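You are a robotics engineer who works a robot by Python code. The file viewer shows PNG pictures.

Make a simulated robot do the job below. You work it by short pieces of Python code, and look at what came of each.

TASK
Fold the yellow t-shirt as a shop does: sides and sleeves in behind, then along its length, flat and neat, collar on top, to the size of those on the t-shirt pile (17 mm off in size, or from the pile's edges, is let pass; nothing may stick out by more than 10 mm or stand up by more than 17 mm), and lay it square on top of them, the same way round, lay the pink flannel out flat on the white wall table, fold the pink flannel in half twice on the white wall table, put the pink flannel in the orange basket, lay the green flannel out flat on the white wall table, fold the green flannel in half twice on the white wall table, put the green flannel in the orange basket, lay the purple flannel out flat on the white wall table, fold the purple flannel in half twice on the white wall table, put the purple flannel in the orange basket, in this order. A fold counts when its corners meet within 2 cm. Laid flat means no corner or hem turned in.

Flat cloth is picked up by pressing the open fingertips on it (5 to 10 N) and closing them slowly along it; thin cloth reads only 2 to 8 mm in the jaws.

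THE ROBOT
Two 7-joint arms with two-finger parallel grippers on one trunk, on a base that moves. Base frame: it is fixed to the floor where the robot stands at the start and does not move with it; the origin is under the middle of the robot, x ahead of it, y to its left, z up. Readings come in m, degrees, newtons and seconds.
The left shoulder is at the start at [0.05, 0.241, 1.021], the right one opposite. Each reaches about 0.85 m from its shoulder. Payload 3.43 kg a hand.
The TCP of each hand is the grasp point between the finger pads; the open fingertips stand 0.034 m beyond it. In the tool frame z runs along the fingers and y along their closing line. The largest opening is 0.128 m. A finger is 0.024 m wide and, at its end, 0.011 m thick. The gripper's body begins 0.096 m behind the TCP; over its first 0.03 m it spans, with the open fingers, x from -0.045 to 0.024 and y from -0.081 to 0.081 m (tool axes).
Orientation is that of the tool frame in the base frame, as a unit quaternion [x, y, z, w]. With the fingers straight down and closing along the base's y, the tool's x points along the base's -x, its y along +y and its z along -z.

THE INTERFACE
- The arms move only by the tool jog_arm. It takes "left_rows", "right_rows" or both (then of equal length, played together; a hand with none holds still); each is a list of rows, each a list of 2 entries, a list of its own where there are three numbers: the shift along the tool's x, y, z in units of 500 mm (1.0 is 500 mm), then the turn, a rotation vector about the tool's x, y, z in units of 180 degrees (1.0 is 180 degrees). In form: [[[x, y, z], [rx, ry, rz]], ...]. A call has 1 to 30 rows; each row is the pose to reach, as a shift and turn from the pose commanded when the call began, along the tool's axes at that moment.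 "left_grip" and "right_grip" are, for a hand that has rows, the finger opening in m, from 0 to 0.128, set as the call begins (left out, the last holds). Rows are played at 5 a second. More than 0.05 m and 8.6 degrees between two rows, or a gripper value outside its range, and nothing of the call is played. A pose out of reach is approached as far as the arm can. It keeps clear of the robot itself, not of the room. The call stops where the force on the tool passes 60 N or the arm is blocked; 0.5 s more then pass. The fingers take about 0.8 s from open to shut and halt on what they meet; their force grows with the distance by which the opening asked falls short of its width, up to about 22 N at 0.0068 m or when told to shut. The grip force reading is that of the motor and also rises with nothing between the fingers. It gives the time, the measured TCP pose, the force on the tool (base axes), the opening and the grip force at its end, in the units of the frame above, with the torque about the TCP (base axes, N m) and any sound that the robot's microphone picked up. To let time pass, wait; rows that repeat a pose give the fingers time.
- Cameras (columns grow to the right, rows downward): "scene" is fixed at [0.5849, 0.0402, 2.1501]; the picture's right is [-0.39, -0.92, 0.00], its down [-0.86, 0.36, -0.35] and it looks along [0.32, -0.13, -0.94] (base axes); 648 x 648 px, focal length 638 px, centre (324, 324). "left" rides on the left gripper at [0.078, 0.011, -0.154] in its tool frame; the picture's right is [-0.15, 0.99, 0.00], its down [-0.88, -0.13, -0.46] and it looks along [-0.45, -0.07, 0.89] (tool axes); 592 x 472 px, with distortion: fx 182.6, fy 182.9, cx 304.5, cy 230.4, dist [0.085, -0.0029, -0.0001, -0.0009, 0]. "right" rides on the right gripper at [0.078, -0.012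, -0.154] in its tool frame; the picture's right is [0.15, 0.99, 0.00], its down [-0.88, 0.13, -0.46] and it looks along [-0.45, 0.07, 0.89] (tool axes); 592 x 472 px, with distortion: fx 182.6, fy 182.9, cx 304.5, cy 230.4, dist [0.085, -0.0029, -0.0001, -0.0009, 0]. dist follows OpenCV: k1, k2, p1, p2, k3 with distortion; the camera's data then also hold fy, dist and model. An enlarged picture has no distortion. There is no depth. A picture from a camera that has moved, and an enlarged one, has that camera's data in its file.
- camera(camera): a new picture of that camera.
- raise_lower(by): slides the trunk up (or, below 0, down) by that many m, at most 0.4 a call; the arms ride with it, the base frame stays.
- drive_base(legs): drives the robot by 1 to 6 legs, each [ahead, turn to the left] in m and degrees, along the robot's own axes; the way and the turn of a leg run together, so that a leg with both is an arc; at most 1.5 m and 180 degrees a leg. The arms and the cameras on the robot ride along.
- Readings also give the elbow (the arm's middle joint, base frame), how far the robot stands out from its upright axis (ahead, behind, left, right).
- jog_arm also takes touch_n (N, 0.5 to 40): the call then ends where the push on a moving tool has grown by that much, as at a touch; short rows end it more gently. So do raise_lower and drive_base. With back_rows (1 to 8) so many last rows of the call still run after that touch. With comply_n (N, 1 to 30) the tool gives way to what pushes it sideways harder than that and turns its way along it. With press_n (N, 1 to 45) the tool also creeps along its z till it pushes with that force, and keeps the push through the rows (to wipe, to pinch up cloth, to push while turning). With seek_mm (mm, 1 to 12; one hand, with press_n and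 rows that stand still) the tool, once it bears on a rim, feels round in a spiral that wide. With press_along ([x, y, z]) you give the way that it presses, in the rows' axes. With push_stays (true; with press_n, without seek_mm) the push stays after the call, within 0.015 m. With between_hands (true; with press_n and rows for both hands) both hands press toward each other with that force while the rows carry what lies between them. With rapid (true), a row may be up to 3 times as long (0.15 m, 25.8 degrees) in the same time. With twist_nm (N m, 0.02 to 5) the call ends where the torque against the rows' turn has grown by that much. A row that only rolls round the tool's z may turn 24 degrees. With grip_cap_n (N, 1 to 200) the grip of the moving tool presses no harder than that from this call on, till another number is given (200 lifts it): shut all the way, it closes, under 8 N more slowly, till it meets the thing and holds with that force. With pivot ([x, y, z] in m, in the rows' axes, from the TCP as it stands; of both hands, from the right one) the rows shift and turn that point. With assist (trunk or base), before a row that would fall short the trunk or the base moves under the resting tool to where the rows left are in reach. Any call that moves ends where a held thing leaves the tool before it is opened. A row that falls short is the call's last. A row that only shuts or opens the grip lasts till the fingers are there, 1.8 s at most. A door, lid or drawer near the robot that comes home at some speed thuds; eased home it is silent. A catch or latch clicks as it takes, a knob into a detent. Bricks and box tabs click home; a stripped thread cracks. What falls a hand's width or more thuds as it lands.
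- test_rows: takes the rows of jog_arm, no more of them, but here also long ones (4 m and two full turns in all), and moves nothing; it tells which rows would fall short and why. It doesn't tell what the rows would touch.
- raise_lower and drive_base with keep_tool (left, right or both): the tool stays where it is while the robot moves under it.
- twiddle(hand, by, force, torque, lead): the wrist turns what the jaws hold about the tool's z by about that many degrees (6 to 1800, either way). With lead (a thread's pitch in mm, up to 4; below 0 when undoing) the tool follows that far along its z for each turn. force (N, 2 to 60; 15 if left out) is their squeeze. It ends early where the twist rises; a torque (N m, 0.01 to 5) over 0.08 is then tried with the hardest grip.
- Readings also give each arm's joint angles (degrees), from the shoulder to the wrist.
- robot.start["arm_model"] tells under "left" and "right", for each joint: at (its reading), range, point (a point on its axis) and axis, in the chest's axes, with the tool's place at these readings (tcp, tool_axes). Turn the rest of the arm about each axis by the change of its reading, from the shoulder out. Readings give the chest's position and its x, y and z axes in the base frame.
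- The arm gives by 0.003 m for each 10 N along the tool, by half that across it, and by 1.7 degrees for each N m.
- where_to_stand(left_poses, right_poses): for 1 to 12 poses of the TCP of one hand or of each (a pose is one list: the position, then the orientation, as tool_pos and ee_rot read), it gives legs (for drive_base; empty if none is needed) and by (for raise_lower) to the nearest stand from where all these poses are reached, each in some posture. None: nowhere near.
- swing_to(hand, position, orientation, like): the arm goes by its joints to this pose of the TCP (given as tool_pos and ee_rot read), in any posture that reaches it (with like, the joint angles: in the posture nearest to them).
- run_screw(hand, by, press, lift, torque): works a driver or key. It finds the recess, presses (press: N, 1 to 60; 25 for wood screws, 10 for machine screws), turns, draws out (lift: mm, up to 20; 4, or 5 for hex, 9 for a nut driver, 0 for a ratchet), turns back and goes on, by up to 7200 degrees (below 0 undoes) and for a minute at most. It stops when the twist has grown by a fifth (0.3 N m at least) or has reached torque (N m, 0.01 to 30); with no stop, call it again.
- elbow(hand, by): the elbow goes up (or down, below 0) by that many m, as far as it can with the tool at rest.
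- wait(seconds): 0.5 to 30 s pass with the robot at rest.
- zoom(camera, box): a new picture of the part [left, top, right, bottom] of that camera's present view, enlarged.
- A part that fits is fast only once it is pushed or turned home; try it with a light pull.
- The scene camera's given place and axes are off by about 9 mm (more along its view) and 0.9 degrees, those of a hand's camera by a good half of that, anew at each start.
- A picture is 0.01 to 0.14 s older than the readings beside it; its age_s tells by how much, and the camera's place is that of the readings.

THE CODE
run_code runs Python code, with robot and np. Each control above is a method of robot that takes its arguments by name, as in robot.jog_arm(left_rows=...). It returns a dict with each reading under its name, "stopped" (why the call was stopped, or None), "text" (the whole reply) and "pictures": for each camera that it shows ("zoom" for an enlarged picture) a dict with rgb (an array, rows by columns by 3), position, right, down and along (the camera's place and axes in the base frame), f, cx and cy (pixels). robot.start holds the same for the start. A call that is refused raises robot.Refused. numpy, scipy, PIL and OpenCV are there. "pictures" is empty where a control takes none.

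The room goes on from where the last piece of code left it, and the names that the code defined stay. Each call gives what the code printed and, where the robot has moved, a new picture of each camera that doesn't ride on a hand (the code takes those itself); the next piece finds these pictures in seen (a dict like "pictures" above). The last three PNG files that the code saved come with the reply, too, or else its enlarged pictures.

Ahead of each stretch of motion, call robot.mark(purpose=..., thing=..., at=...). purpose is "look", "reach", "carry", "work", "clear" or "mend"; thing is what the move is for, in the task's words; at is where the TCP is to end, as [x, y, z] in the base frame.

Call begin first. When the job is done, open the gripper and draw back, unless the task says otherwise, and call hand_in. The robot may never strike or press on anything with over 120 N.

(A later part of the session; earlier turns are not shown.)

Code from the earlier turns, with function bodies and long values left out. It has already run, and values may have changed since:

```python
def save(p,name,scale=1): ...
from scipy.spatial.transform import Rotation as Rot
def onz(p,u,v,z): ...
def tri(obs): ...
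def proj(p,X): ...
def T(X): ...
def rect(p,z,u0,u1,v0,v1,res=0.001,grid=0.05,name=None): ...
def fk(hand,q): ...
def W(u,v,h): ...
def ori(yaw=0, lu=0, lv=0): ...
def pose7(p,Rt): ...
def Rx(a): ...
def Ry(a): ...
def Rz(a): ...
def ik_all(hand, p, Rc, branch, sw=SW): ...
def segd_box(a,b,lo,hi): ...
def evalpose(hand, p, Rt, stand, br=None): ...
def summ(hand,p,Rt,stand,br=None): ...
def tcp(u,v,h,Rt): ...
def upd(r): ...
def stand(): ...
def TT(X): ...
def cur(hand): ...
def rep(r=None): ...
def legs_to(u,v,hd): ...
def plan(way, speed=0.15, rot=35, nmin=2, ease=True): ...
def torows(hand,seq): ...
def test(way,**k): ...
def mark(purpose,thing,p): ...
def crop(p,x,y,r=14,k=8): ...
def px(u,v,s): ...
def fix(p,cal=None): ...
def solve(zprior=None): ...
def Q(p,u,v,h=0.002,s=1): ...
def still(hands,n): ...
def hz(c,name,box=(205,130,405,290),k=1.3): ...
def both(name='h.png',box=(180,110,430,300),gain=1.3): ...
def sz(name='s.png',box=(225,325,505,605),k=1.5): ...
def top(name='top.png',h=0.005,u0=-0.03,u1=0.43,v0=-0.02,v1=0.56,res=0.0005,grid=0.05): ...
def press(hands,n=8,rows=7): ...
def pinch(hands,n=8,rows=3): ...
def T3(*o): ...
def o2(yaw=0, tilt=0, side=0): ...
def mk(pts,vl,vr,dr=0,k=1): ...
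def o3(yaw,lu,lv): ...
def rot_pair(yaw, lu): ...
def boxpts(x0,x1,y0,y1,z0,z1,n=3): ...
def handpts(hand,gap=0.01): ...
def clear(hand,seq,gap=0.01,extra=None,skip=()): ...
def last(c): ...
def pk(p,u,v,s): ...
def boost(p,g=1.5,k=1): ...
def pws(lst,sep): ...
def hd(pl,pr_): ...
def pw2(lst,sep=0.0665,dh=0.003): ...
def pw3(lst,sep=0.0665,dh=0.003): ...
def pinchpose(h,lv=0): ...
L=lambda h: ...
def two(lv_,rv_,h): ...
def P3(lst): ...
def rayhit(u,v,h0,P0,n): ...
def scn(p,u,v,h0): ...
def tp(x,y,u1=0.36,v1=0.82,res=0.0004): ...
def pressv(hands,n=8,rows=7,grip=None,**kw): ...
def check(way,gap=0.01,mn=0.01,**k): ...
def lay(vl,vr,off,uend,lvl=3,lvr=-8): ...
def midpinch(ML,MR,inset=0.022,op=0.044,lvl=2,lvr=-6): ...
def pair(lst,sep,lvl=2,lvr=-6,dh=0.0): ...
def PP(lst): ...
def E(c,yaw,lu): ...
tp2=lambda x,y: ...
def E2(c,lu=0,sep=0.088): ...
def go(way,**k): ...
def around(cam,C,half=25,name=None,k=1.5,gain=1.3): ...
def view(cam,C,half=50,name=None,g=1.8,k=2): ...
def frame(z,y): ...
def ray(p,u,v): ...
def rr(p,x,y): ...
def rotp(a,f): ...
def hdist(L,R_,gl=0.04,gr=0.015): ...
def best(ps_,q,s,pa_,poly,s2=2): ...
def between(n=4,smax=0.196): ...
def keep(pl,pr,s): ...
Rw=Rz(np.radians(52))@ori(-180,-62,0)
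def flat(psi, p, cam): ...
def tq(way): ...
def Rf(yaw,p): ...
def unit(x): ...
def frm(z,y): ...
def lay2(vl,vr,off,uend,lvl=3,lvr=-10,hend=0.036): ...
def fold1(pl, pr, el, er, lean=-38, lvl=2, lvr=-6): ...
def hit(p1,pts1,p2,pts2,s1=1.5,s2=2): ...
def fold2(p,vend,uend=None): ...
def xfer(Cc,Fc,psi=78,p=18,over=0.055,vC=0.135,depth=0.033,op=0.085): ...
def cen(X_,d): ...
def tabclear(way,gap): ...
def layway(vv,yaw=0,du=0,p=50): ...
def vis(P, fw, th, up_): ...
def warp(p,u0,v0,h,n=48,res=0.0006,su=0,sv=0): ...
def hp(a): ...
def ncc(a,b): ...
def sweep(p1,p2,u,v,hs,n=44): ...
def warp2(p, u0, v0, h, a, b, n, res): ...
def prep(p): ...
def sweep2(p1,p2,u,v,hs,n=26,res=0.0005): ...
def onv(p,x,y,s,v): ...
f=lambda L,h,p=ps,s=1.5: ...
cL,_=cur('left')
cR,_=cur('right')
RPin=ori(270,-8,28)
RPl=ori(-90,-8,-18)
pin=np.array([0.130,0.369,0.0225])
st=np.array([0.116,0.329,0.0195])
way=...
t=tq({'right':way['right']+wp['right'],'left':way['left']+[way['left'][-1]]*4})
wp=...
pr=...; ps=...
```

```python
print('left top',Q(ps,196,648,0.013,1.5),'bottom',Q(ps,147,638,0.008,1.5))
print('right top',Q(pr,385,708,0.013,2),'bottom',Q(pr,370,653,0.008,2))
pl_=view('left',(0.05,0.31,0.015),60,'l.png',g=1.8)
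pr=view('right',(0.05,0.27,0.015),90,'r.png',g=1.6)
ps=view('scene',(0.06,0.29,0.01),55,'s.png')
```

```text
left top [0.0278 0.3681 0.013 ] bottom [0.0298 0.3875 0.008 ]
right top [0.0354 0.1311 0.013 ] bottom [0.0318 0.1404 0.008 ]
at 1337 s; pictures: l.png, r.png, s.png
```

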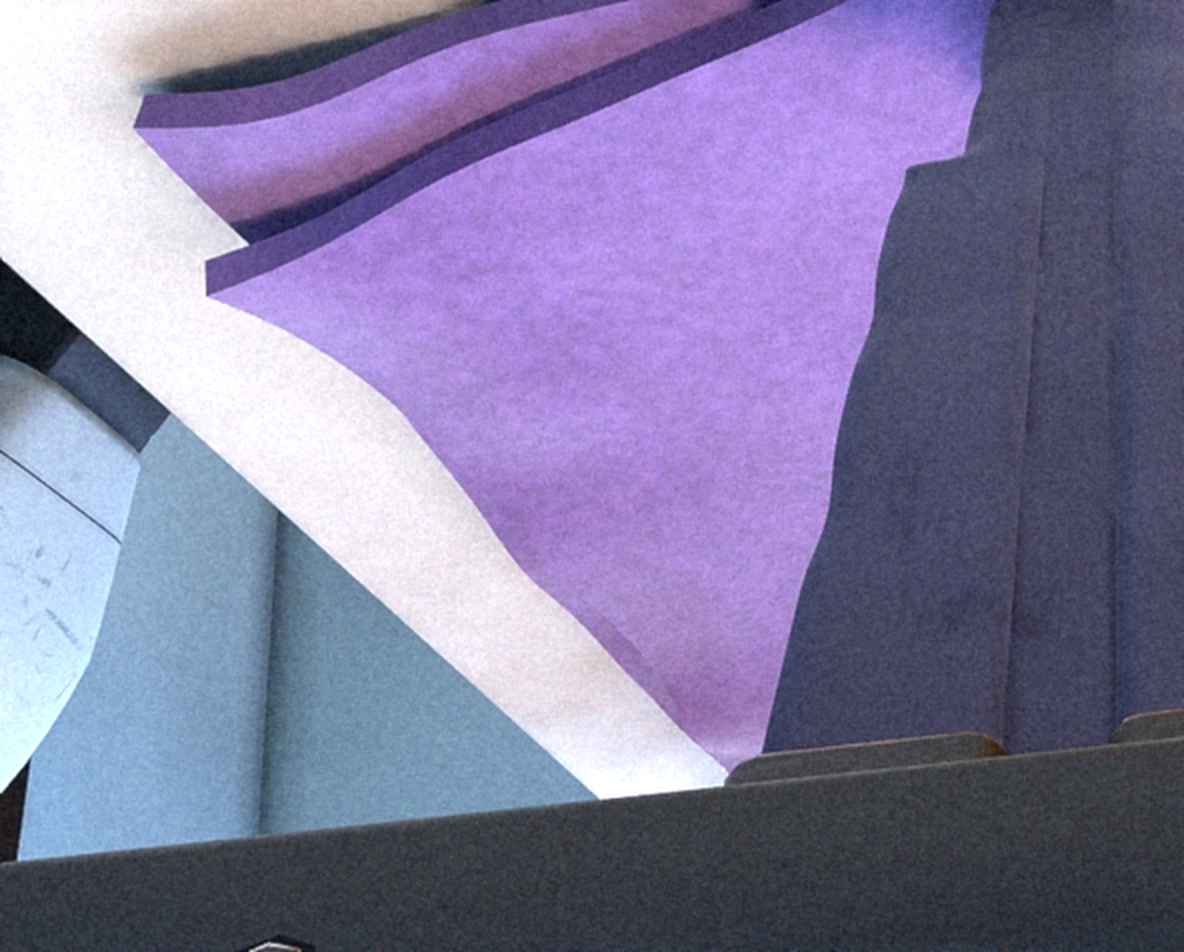

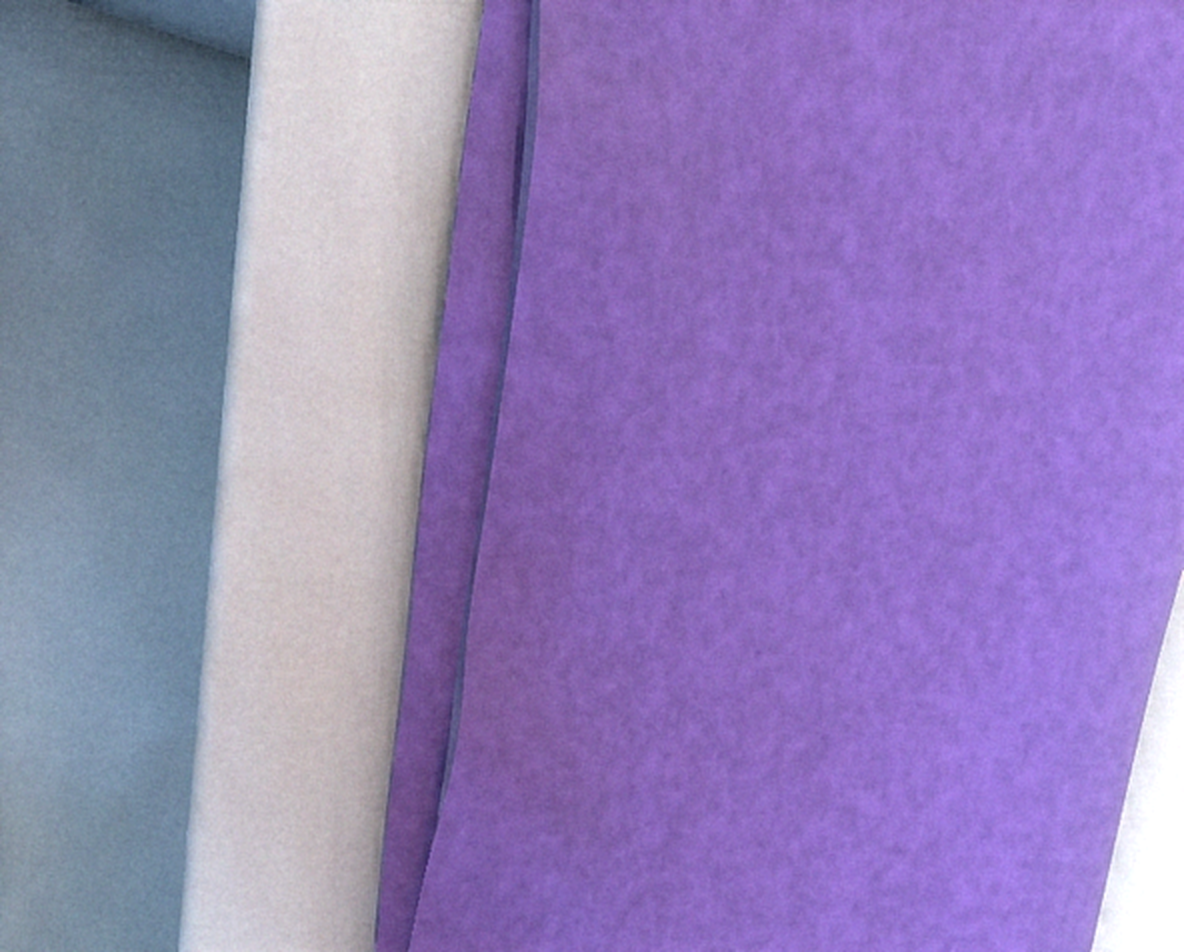

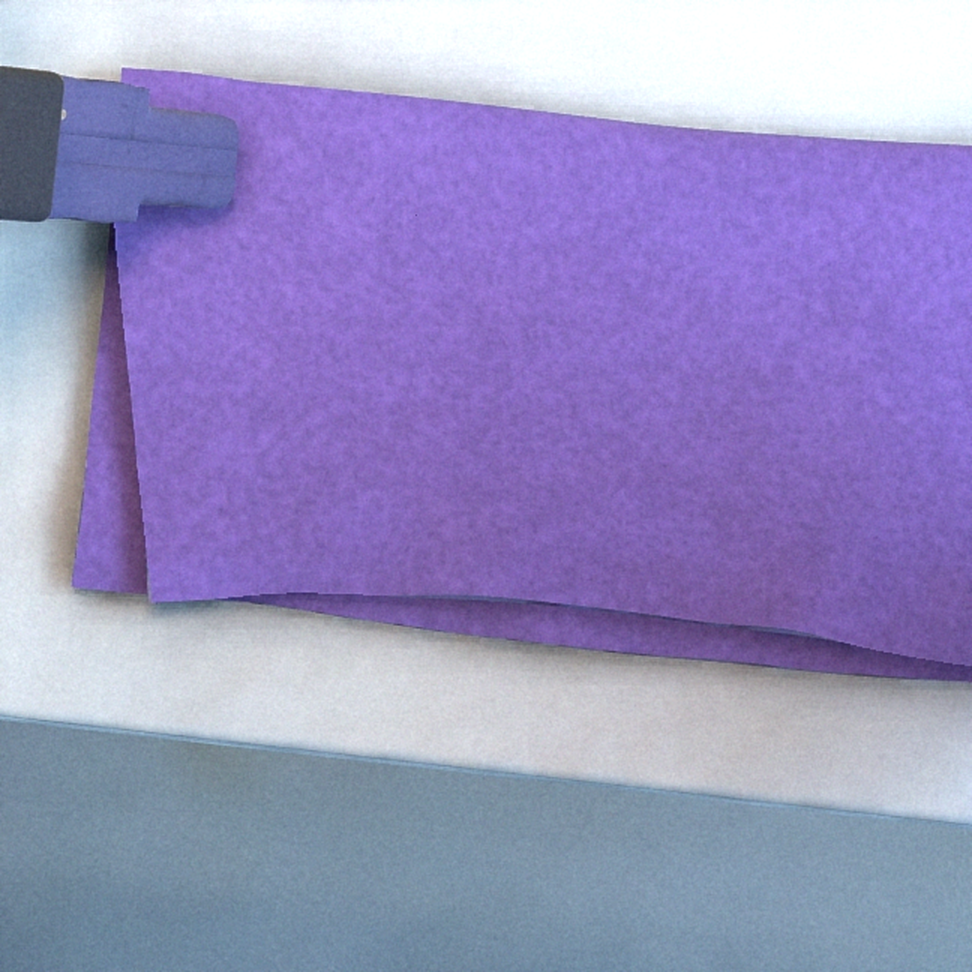

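```python
w1={'right':[((0.052,0.15,0.04),ori(-90,-8,-14)),((0.055,0.27,0.04),RPl),((0.053,0.305,0.026),RPl)]}
w2={'right':[((0.052,0.308,0.0182),RPl),((0.0515,0.327,0.0182),RPl)]}
if test({'right':w1['right']+w2['right']}):
    mark('mend','purple flannel',(0.0515,0.327,0.0182))
    r=go(w1,speed=0.14,quiet=True)
    r=go(w2,speed=0.025,ease=False)
    pl_=view('left',(0.05,0.35,0.015),70,'l.png',g=1.8)
    ps=view('scene',(0.1,0.26,0.0),90,'s.png')
```

```text
10 rows; every row is in reach
stopped: None t 1340.4 {"right joints allow a turn about the tool's z of": [190.0, -180.0], 'stops so far': 1}
stand [-0.334  0.13  -0.1    1.136] out [0.52, 0.28, 0.58, 0.3]
left tip [0.13   0.369  0.0177] z [ 0.13 -0.47 -0.87] x [ 0.06  0.88 -0.47] gap 0.0 gf 16.9 F [2.7 1.2 2.1] el [-0.14  0.64  0.38] q [  92   64 -116  100  112  -45  -70]
right tip [0.0517 0.3273 0.0183] z [ 0.14  0.31 -0.94] x [-0.04  0.95  0.31] gap 0.0 gf 16.4 F [-1.7  1.   0.3] el [ 0.02 -0.05  0.35] q [  85   -8 -105   85 -105   58    8]
at 1340 s; pictures: scene, l.png, s.png
```

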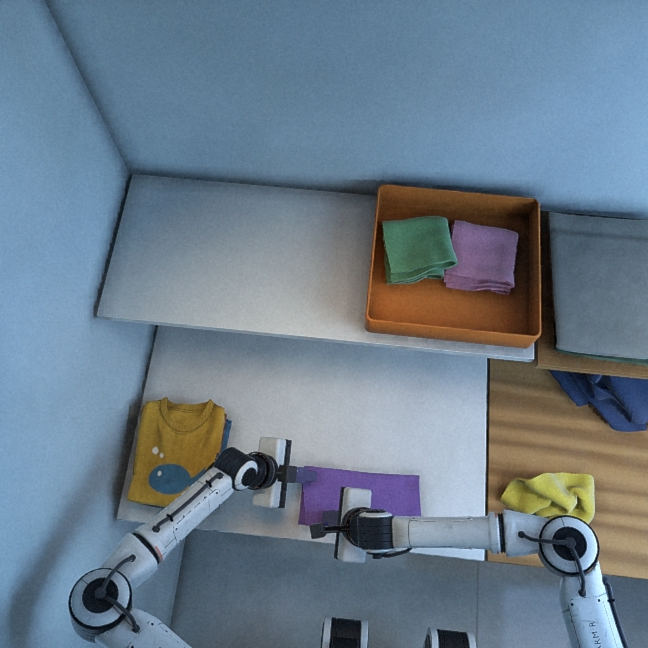

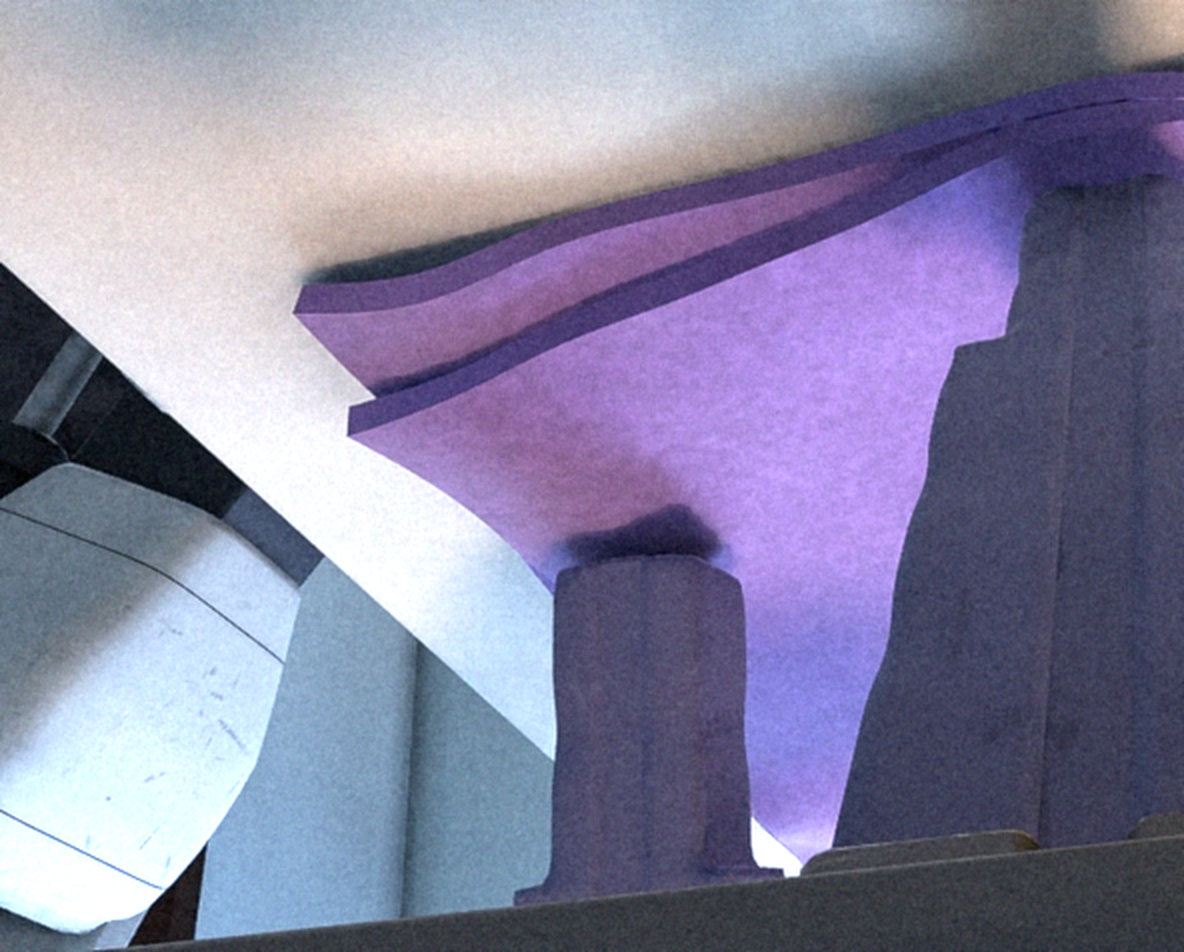

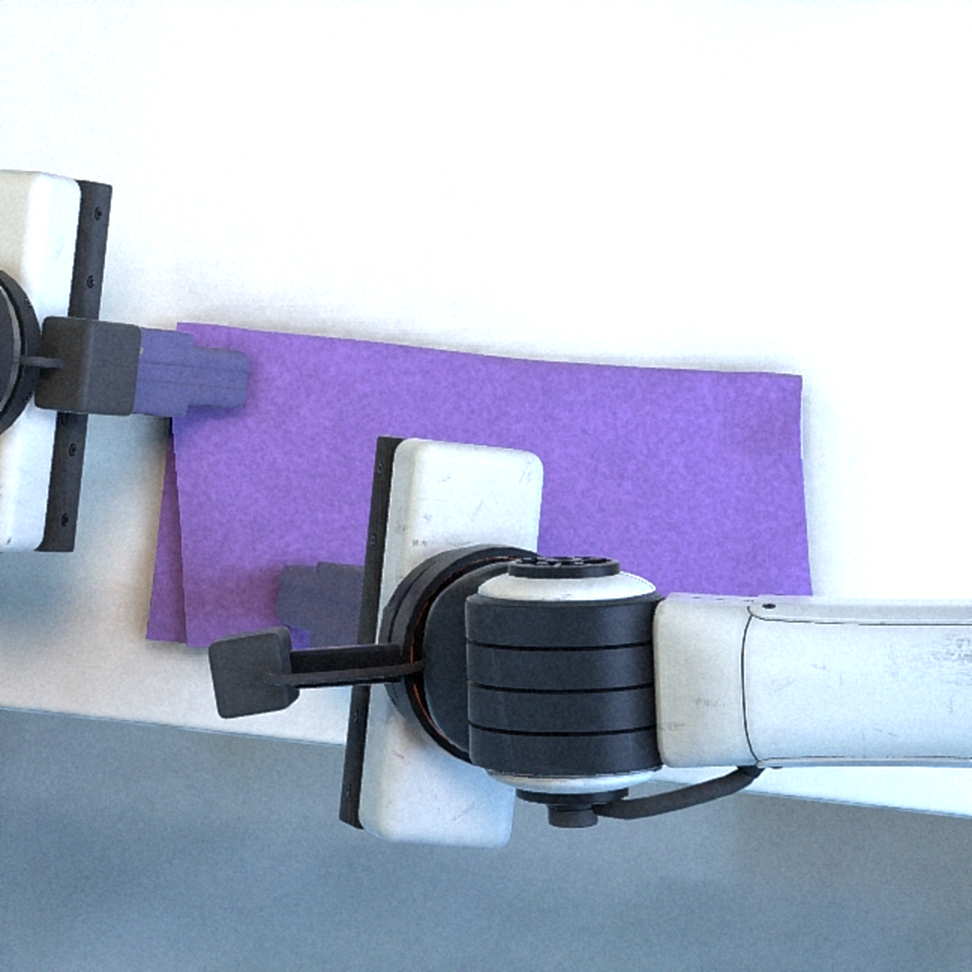

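```python
w2={'right':[((0.0515,0.3275,0.0162),RPl),((0.0515,0.341,0.0162),RPl)]}
mark('mend','purple flannel',(0.0515,0.341,0.0162))
r=go(w2,speed=0.014,ease=False)
pl_=view('left',(0.05,0.35,0.015),70,'l.png',g=1.8)
ps=view('scene',(0.1,0.26,0.0),90,'s.png')
```

```text
stopped: None t 1342.1 {"right joints allow a turn about the tool's z of": [180.0, -180.0], 'stops so far': 1}
stand [-0.334  0.13  -0.1    1.136] out [0.52, 0.28, 0.58, 0.3]
left tip [0.1301 0.3691 0.0177] z [ 0.13 -0.47 -0.87] x [ 0.06  0.88 -0.47] gap 0.0 gf 17.6 F [3.1 1.7 1.8] el [-0.14  0.64  0.38] q [  92   64 -116  100  112  -45  -70]
right tip [0.0518 0.3408 0.0161] z [ 0.13  0.31 -0.94] x [-0.05  0.95  0.31] gap 0.0 gf 16.3 F [-1.4  2.1  0.7] el [ 0.01 -0.04  0.34] q [  84  -10 -104   82 -104   58    6]
at 1342 s; pictures: scene, l.png, s.png
```

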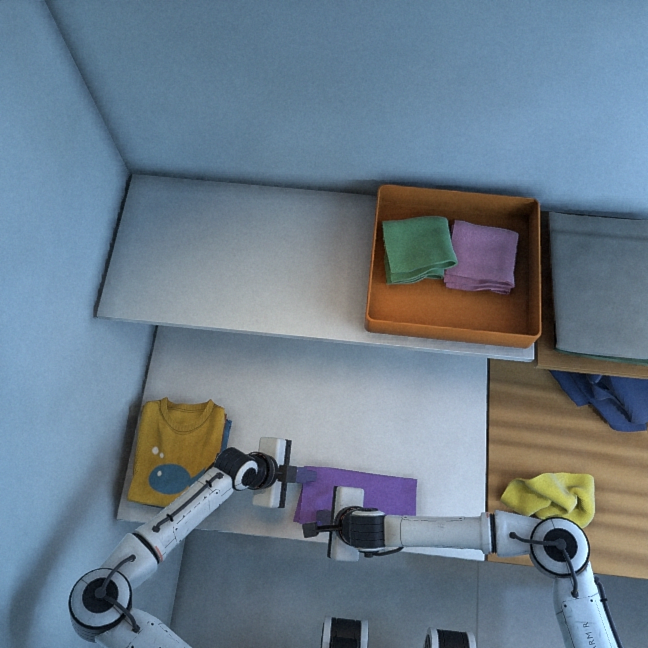

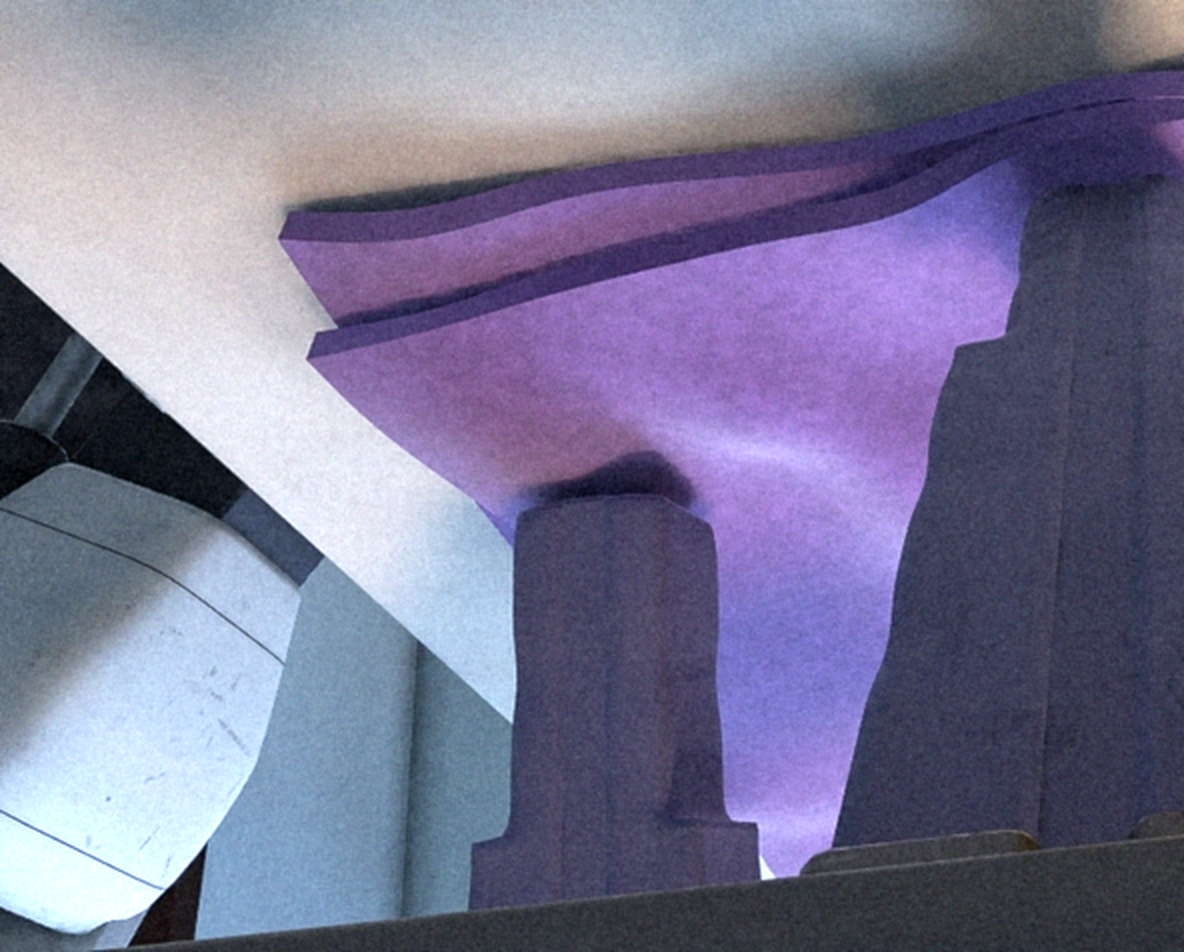

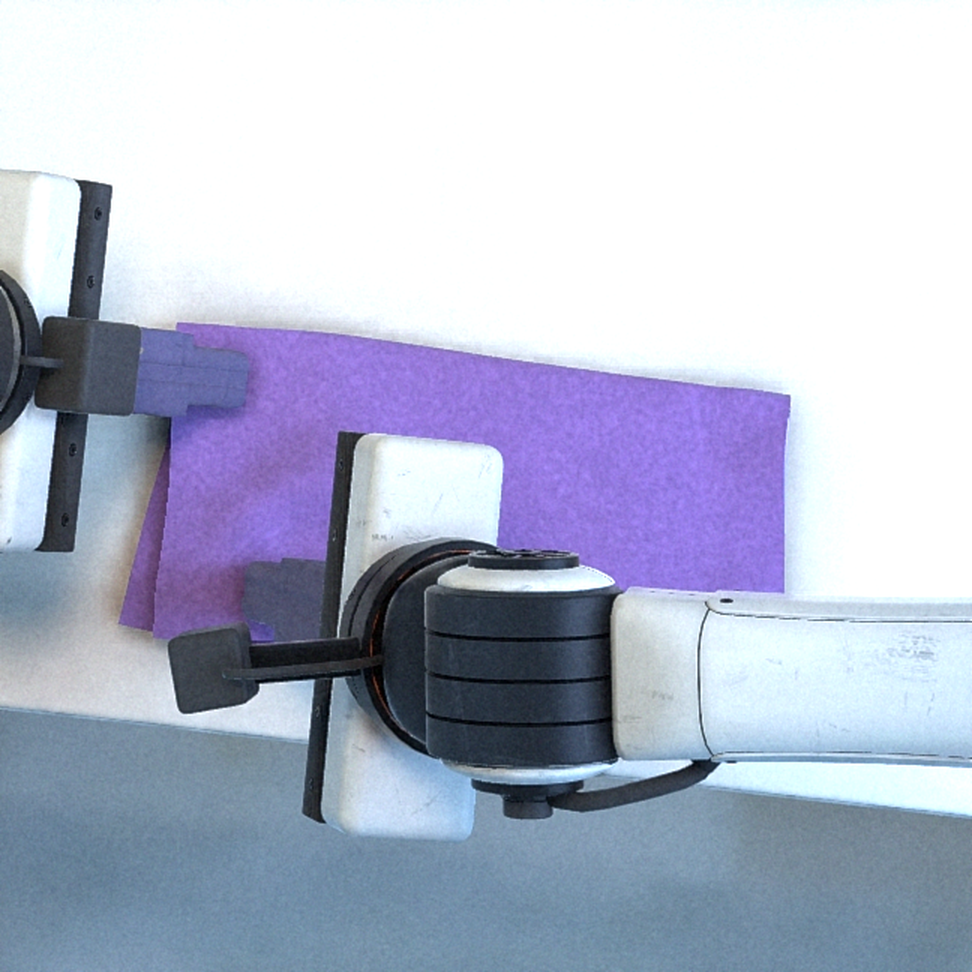

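```python
cL,_=cur('left');cR,_=cur('right')
print(np.round(Rw,2))
way={'left':[(cL+[0,0.003,0.022],RPin),((0.11,0.385,0.07),ori(235,-5,18)),((0.095,0.385,0.075),ori(200,-2,8)),((0.092,0.372,0.062),ori(180,0,2))],
     'right':[(cR+[0,-0.003,0.024],RPl),((0.025,0.23,0.075),o2(-80,35)),((-0.015,0.12,0.07),Rot.from_matrix([o2(-80,50),Rw]).mean().as_matrix()),((-0.025,0.08,0.045),Rw)]}
if check(way,0.044,mn=-1):
    print(tabclear({'right':way['right'][1:]},0.085))
```

```text
[[ 0.29  0.79  0.54]
 [ 0.37 -0.62  0.7 ]
 [ 0.88  0.   -0.47]]
left {}
right {}
hands 0.016 0 of 17
17 rows; every row is in reach
*** NOT OK
at 1342 s; pictures: scene
```

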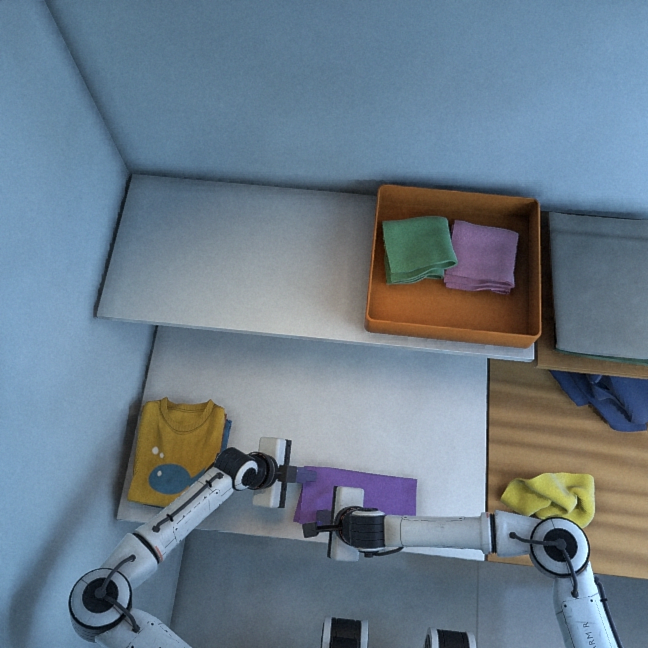

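```python
if check(way,0.0,mn=-1):
    mark('clear','purple flannel',(0.092,0.372,0.062))
    r=go({h:way[h][:2] for h in way},speed=0.14,rot=45,quiet=True)
    r=go({h:way[h][2:] for h in way},speed=0.14,rot=45,grip={'left':0.044})
    r=upd(robot.wait(seconds=1.0))
    pl_=view('left',(0.09,0.36,0.01),85,'l.png',g=1.6)
    pr=view('right',(0.07,0.19,0.01),90,'r.png',g=1.5)
    ps=view('scene',(0.1,0.26,0.0),90,'s.png')
```

```text
left {}
right {}
hands 0.046 0 of 17
17 rows; every row is in reach
stopped: None t 1347.0 {"left joints allow a turn about the tool's z of": [40.0, -300.0], "right joints allow a turn about the tool's z of": [190.0, -40.0], 'stops so far': 1}
stand [-0.334  0.13  -0.1    1.136] out [0.53, 0.28, 0.55, 0.55]
left tip [0.0921 0.3719 0.0624] z [-0.   -0.04 -1.  ] x [ 1. -0. -0.] gap 0.0443 gf 0.1 F [2.  4.  4.2] el [-0.09  0.61  0.42] q [ 104   52 -116  110   94  -72 -125]
right tip [-0.0241  0.0795  0.0452] z [ 0.54  0.69 -0.47] x [0.29 0.37 0.88] gap 0.0 gf 16.5 F [-2.1  0.8  2.7] el [-0.34 -0.35  0.19] q [ -23   53  -32  142 -163   28    8]
at 1348 s; pictures: scene, l.png, r.png, s.png
```

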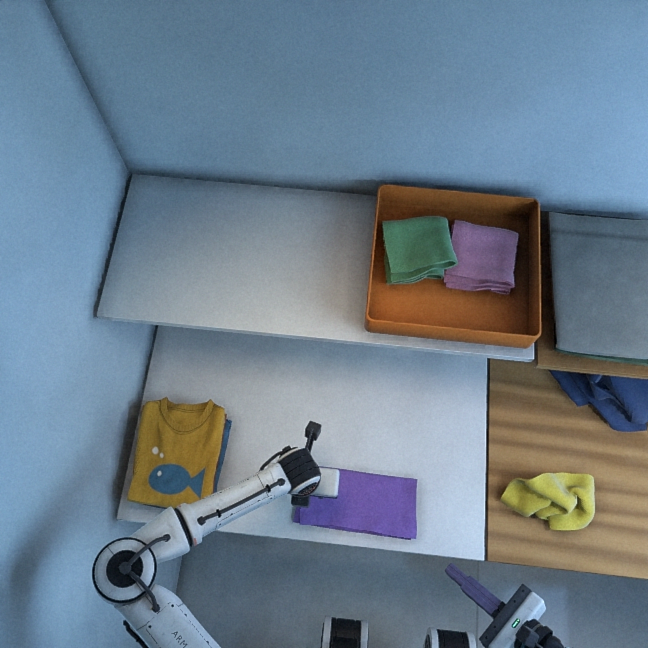

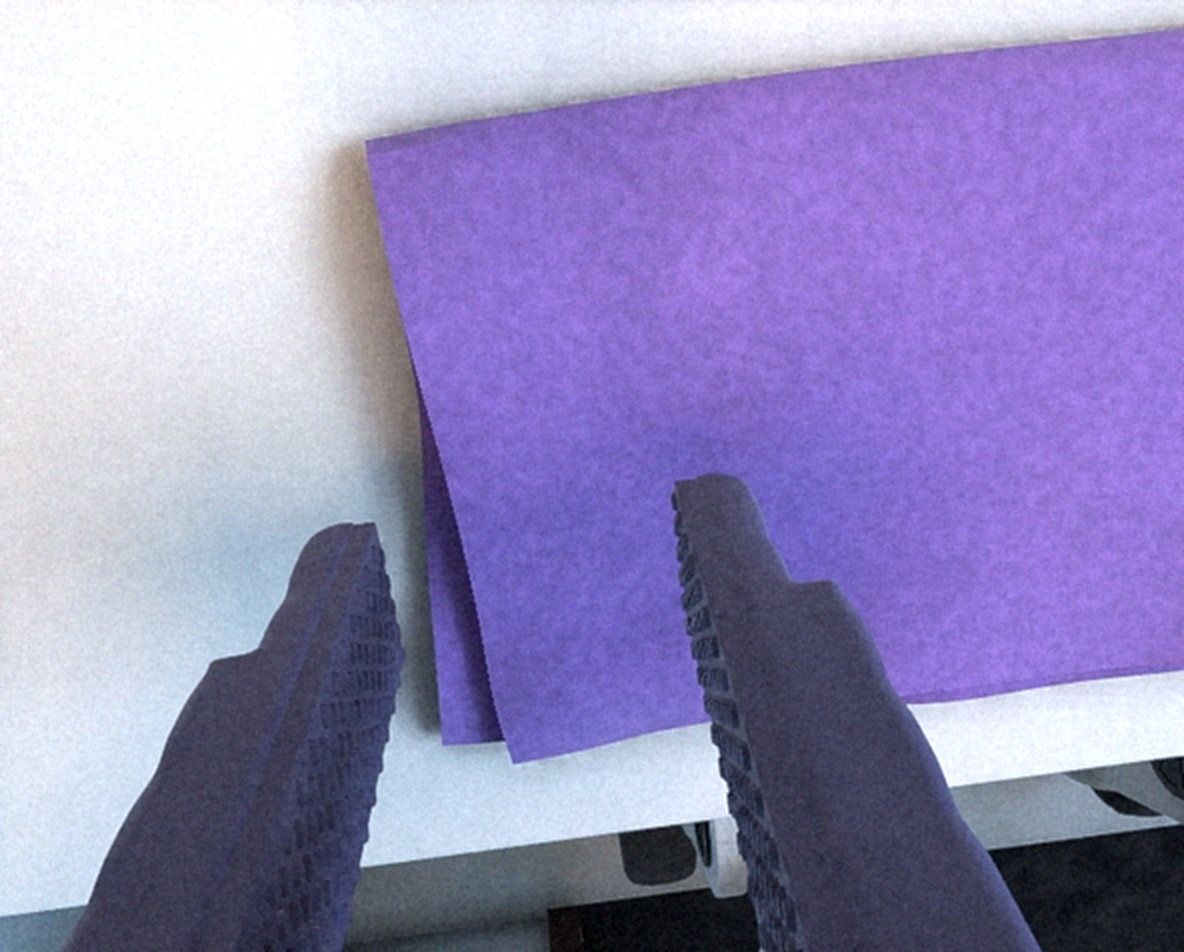

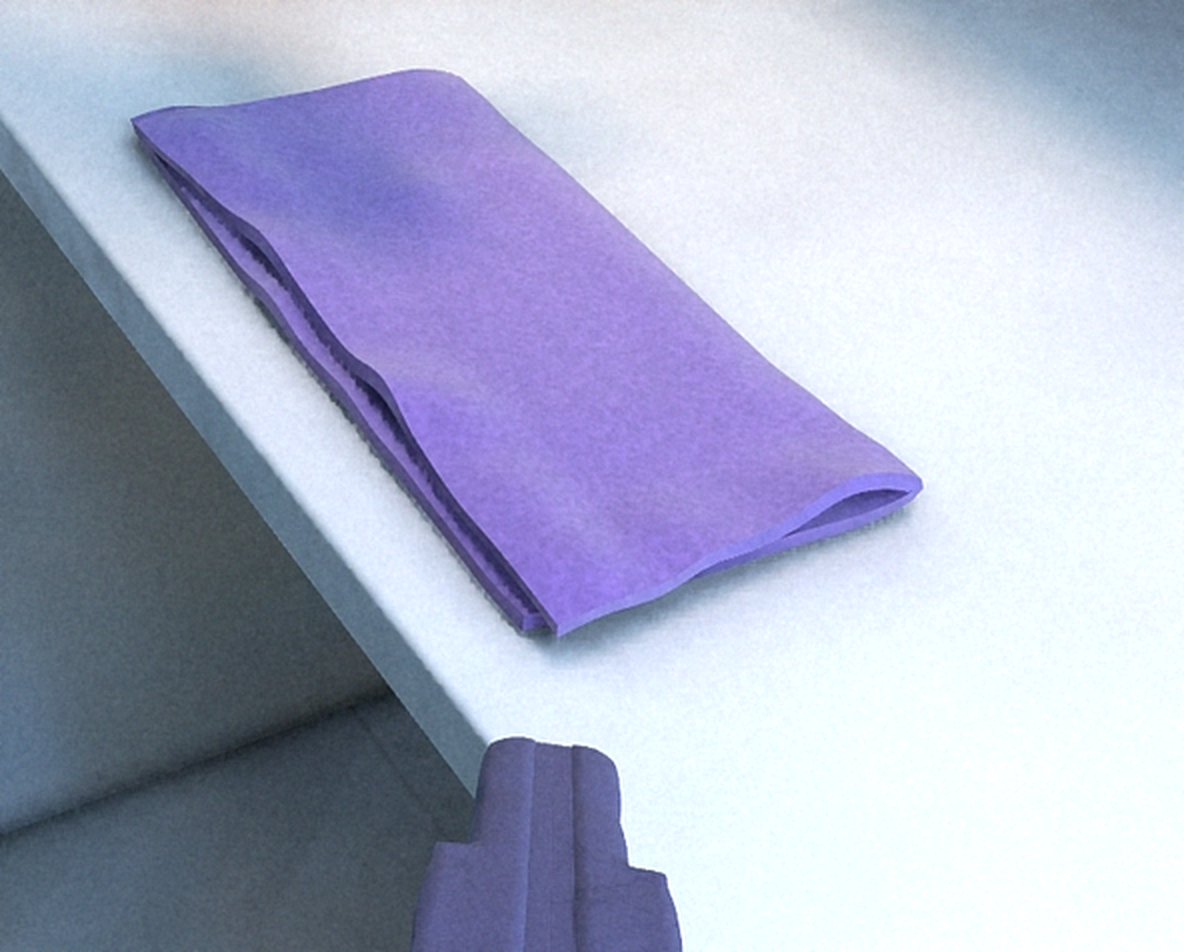

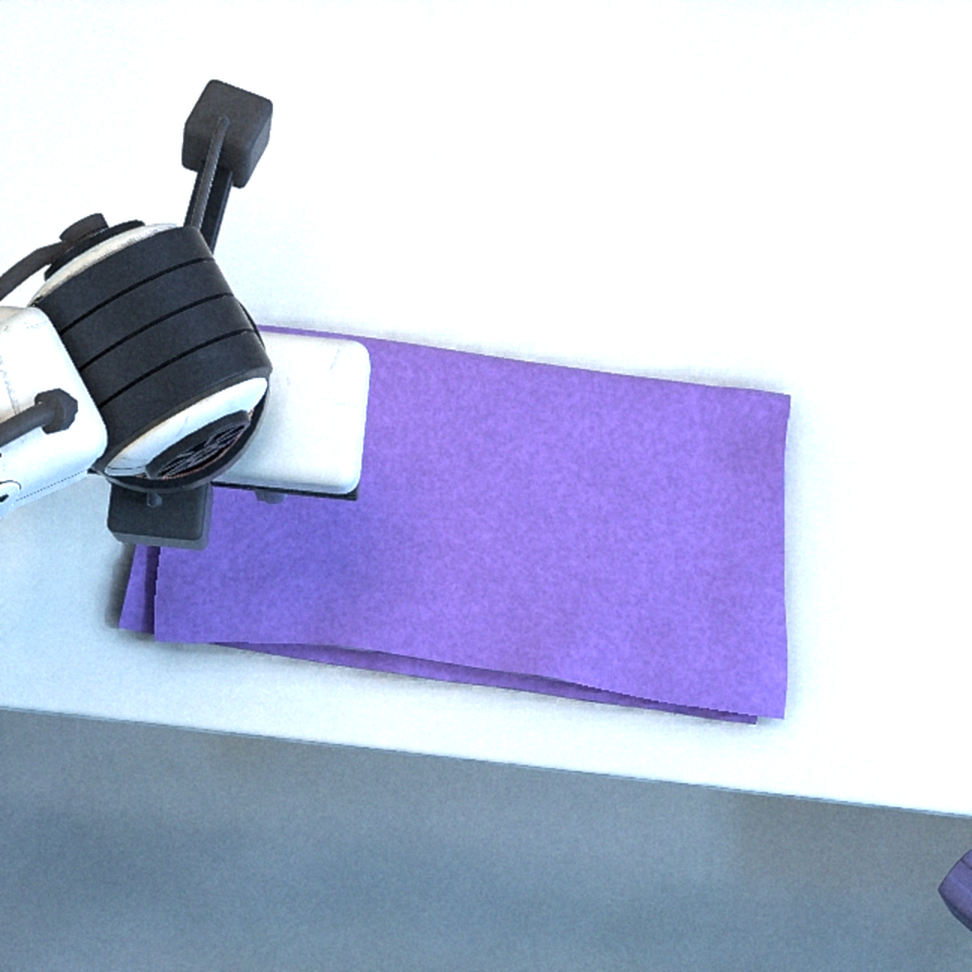

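```python
print('L top',T3(pk(ps,155,641,1.5),pk(pl_,513,764,2),pk(pr,131,119,2)))
print('L bottom',T3(pk(ps,119,627,1.5),pk(pl_,443,745,2)),Q(ps,119,627,0.008,1.5))
print('R top',T3(pk(ps,784,718,1.5),pk(pr,559,624,2)))
print('R bottom',T3(pk(ps,756,723,1.5),pk(pr,523,616,2)))
print('far R',T3(pk(ps,790,395,1.5),pk(pr,922,484,2)),'far L',Q(pl_,367,142,0.012,2))
print('left edge top',[np.round(Q(pl_,x,y,0.0145,2)[:2],4).tolist() for x,y in[(400,310),(425,410),(452,495),(475,590)]])
print('left edge bot',[np.round(Q(pl_,x,y,0.008,2)[:2],4).tolist() for x,y in[(419,410),(424,495),(430,590)]])
print('right edge top',[np.round(Q(ps,x,y,0.013,1.5)[:2],4).tolist() for x,y in[(785,470),(784,560),(787,650)]])
```

```text
L top (array([0.0292, 0.3853, 0.0132]), [0.0013, 0.0021, 0.002])
L bottom (array([0.033 , 0.3997, 0.0036]), [0.0008, 0.0008]) [0.0327 0.3987 0.008 ]
R top (array([0.0258, 0.1431, 0.0139]), [0.0004, 0.0004])
R bottom (array([0.0231, 0.153 , 0.0091]), [0.0004, 0.0004])
far R (array([0.1467, 0.1472, 0.011 ]), [0.0006, 0.0006]) far L [0.1543 0.3917 0.012 ]
left edge top [[0.1268, 0.3911], [0.1086, 0.39], [0.092, 0.3879], [0.0723, 0.3868]]
left edge bot [[0.1072, 0.3918], [0.0907, 0.3938], [0.071, 0.3962]]
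right edge top [[0.1179, 0.1473], [0.0841, 0.1459], [0.051, 0.143]]
at 1348 s; pictures: none, as the robot has not moved
```

```python
RL=ori(179,0,0.5)
pL=np.array([0.091,0.3615,0.0])
way={'left':[(pL+[0,0.002,0.035],RL),(pL+[0,0,0.0165],RL)]}
if check(way,0.044,mn=0.0):
    mark('reach','purple flannel',pL+[0,0,0.01])
    r=go(way,speed=0.07,quiet=True)
    r=press(['left'],n=8,rows=7)
    pl0=view('left',pL,60,'l0.png',g=1.7)
    r=pinch(['left'],n=8,rows=3)
    pl_=view('left',pL,75,'l.png',g=1.7)
    pr=view('right',(0.07,0.27,0.01),80,'r.png',g=1.5)
    ps=view('scene',(0.1,0.26,0.0),90,'s.png')
```

```text
left {}
hands 0.218 3 of 4
4 rows; every row is in reach
stopped: None t 1351.2 {'left_mean force': [2.9, 1.79, 4.74], 'right_mean force': [-1.09, 2.76, 1.01], "left joints allow a turn about the tool's z of": [50.0, -290.0], 'stops so far': 1}
stand [-0.334  0.13  -0.1    1.136] out [0.53, 0.28, 0.53, 0.55]
left tip [0.091  0.3619 0.011 ] z [ 0.   -0.01 -1.  ] x [ 1.   -0.02  0.  ] gap 0.0443 gf 0.0 F [2.  3.8 6.9] el [-0.07  0.59  0.4 ] q [  97   49 -118  108   88  -67 -122]
right tip [-0.0244  0.0796  0.0455] z [ 0.54  0.69 -0.47] x [0.29 0.37 0.88] gap 0.0 gf 16.6 F [-2.3  1.4  1.3] el [-0.35 -0.35  0.19] q [ -23   53  -32  142 -163   29    8]
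stopped: None t 1353.9 {'left_mean force': [2.65, 1.98, 8.4], 'right_mean force': [-0.35, 2.07, 2.04], "left joints allow a turn about the tool's z of": [50.0, -290.0], 'stops so far': 1}
stand [-0.334  0.13  -0.1    1.136] out [0.53, 0.28, 0.53, 0.55]
left tip [0.0914 0.3612 0.0112] z [ 0.   -0.01 -1.  ] x [ 1.   -0.02  0.  ] gap 0.0112 gf 21.2 F [1.5 3.2 8.7] el [-0.07  0.59  0.4 ] q [  97   48 -117  108   88  -67 -122]
right tip [-0.0245  0.0796  0.0455] z [ 0.54  0.69 -0.47] x [0.29 0.37 0.88] gap 0.0 gf 16.5 F [-1.2  1.8  1.9] el [-0.35 -0.35  0.19] q [ -23   53  -32  142 -163   29    8]
at 1354 s; pictures: scene, l.png, r.png, s.png
```

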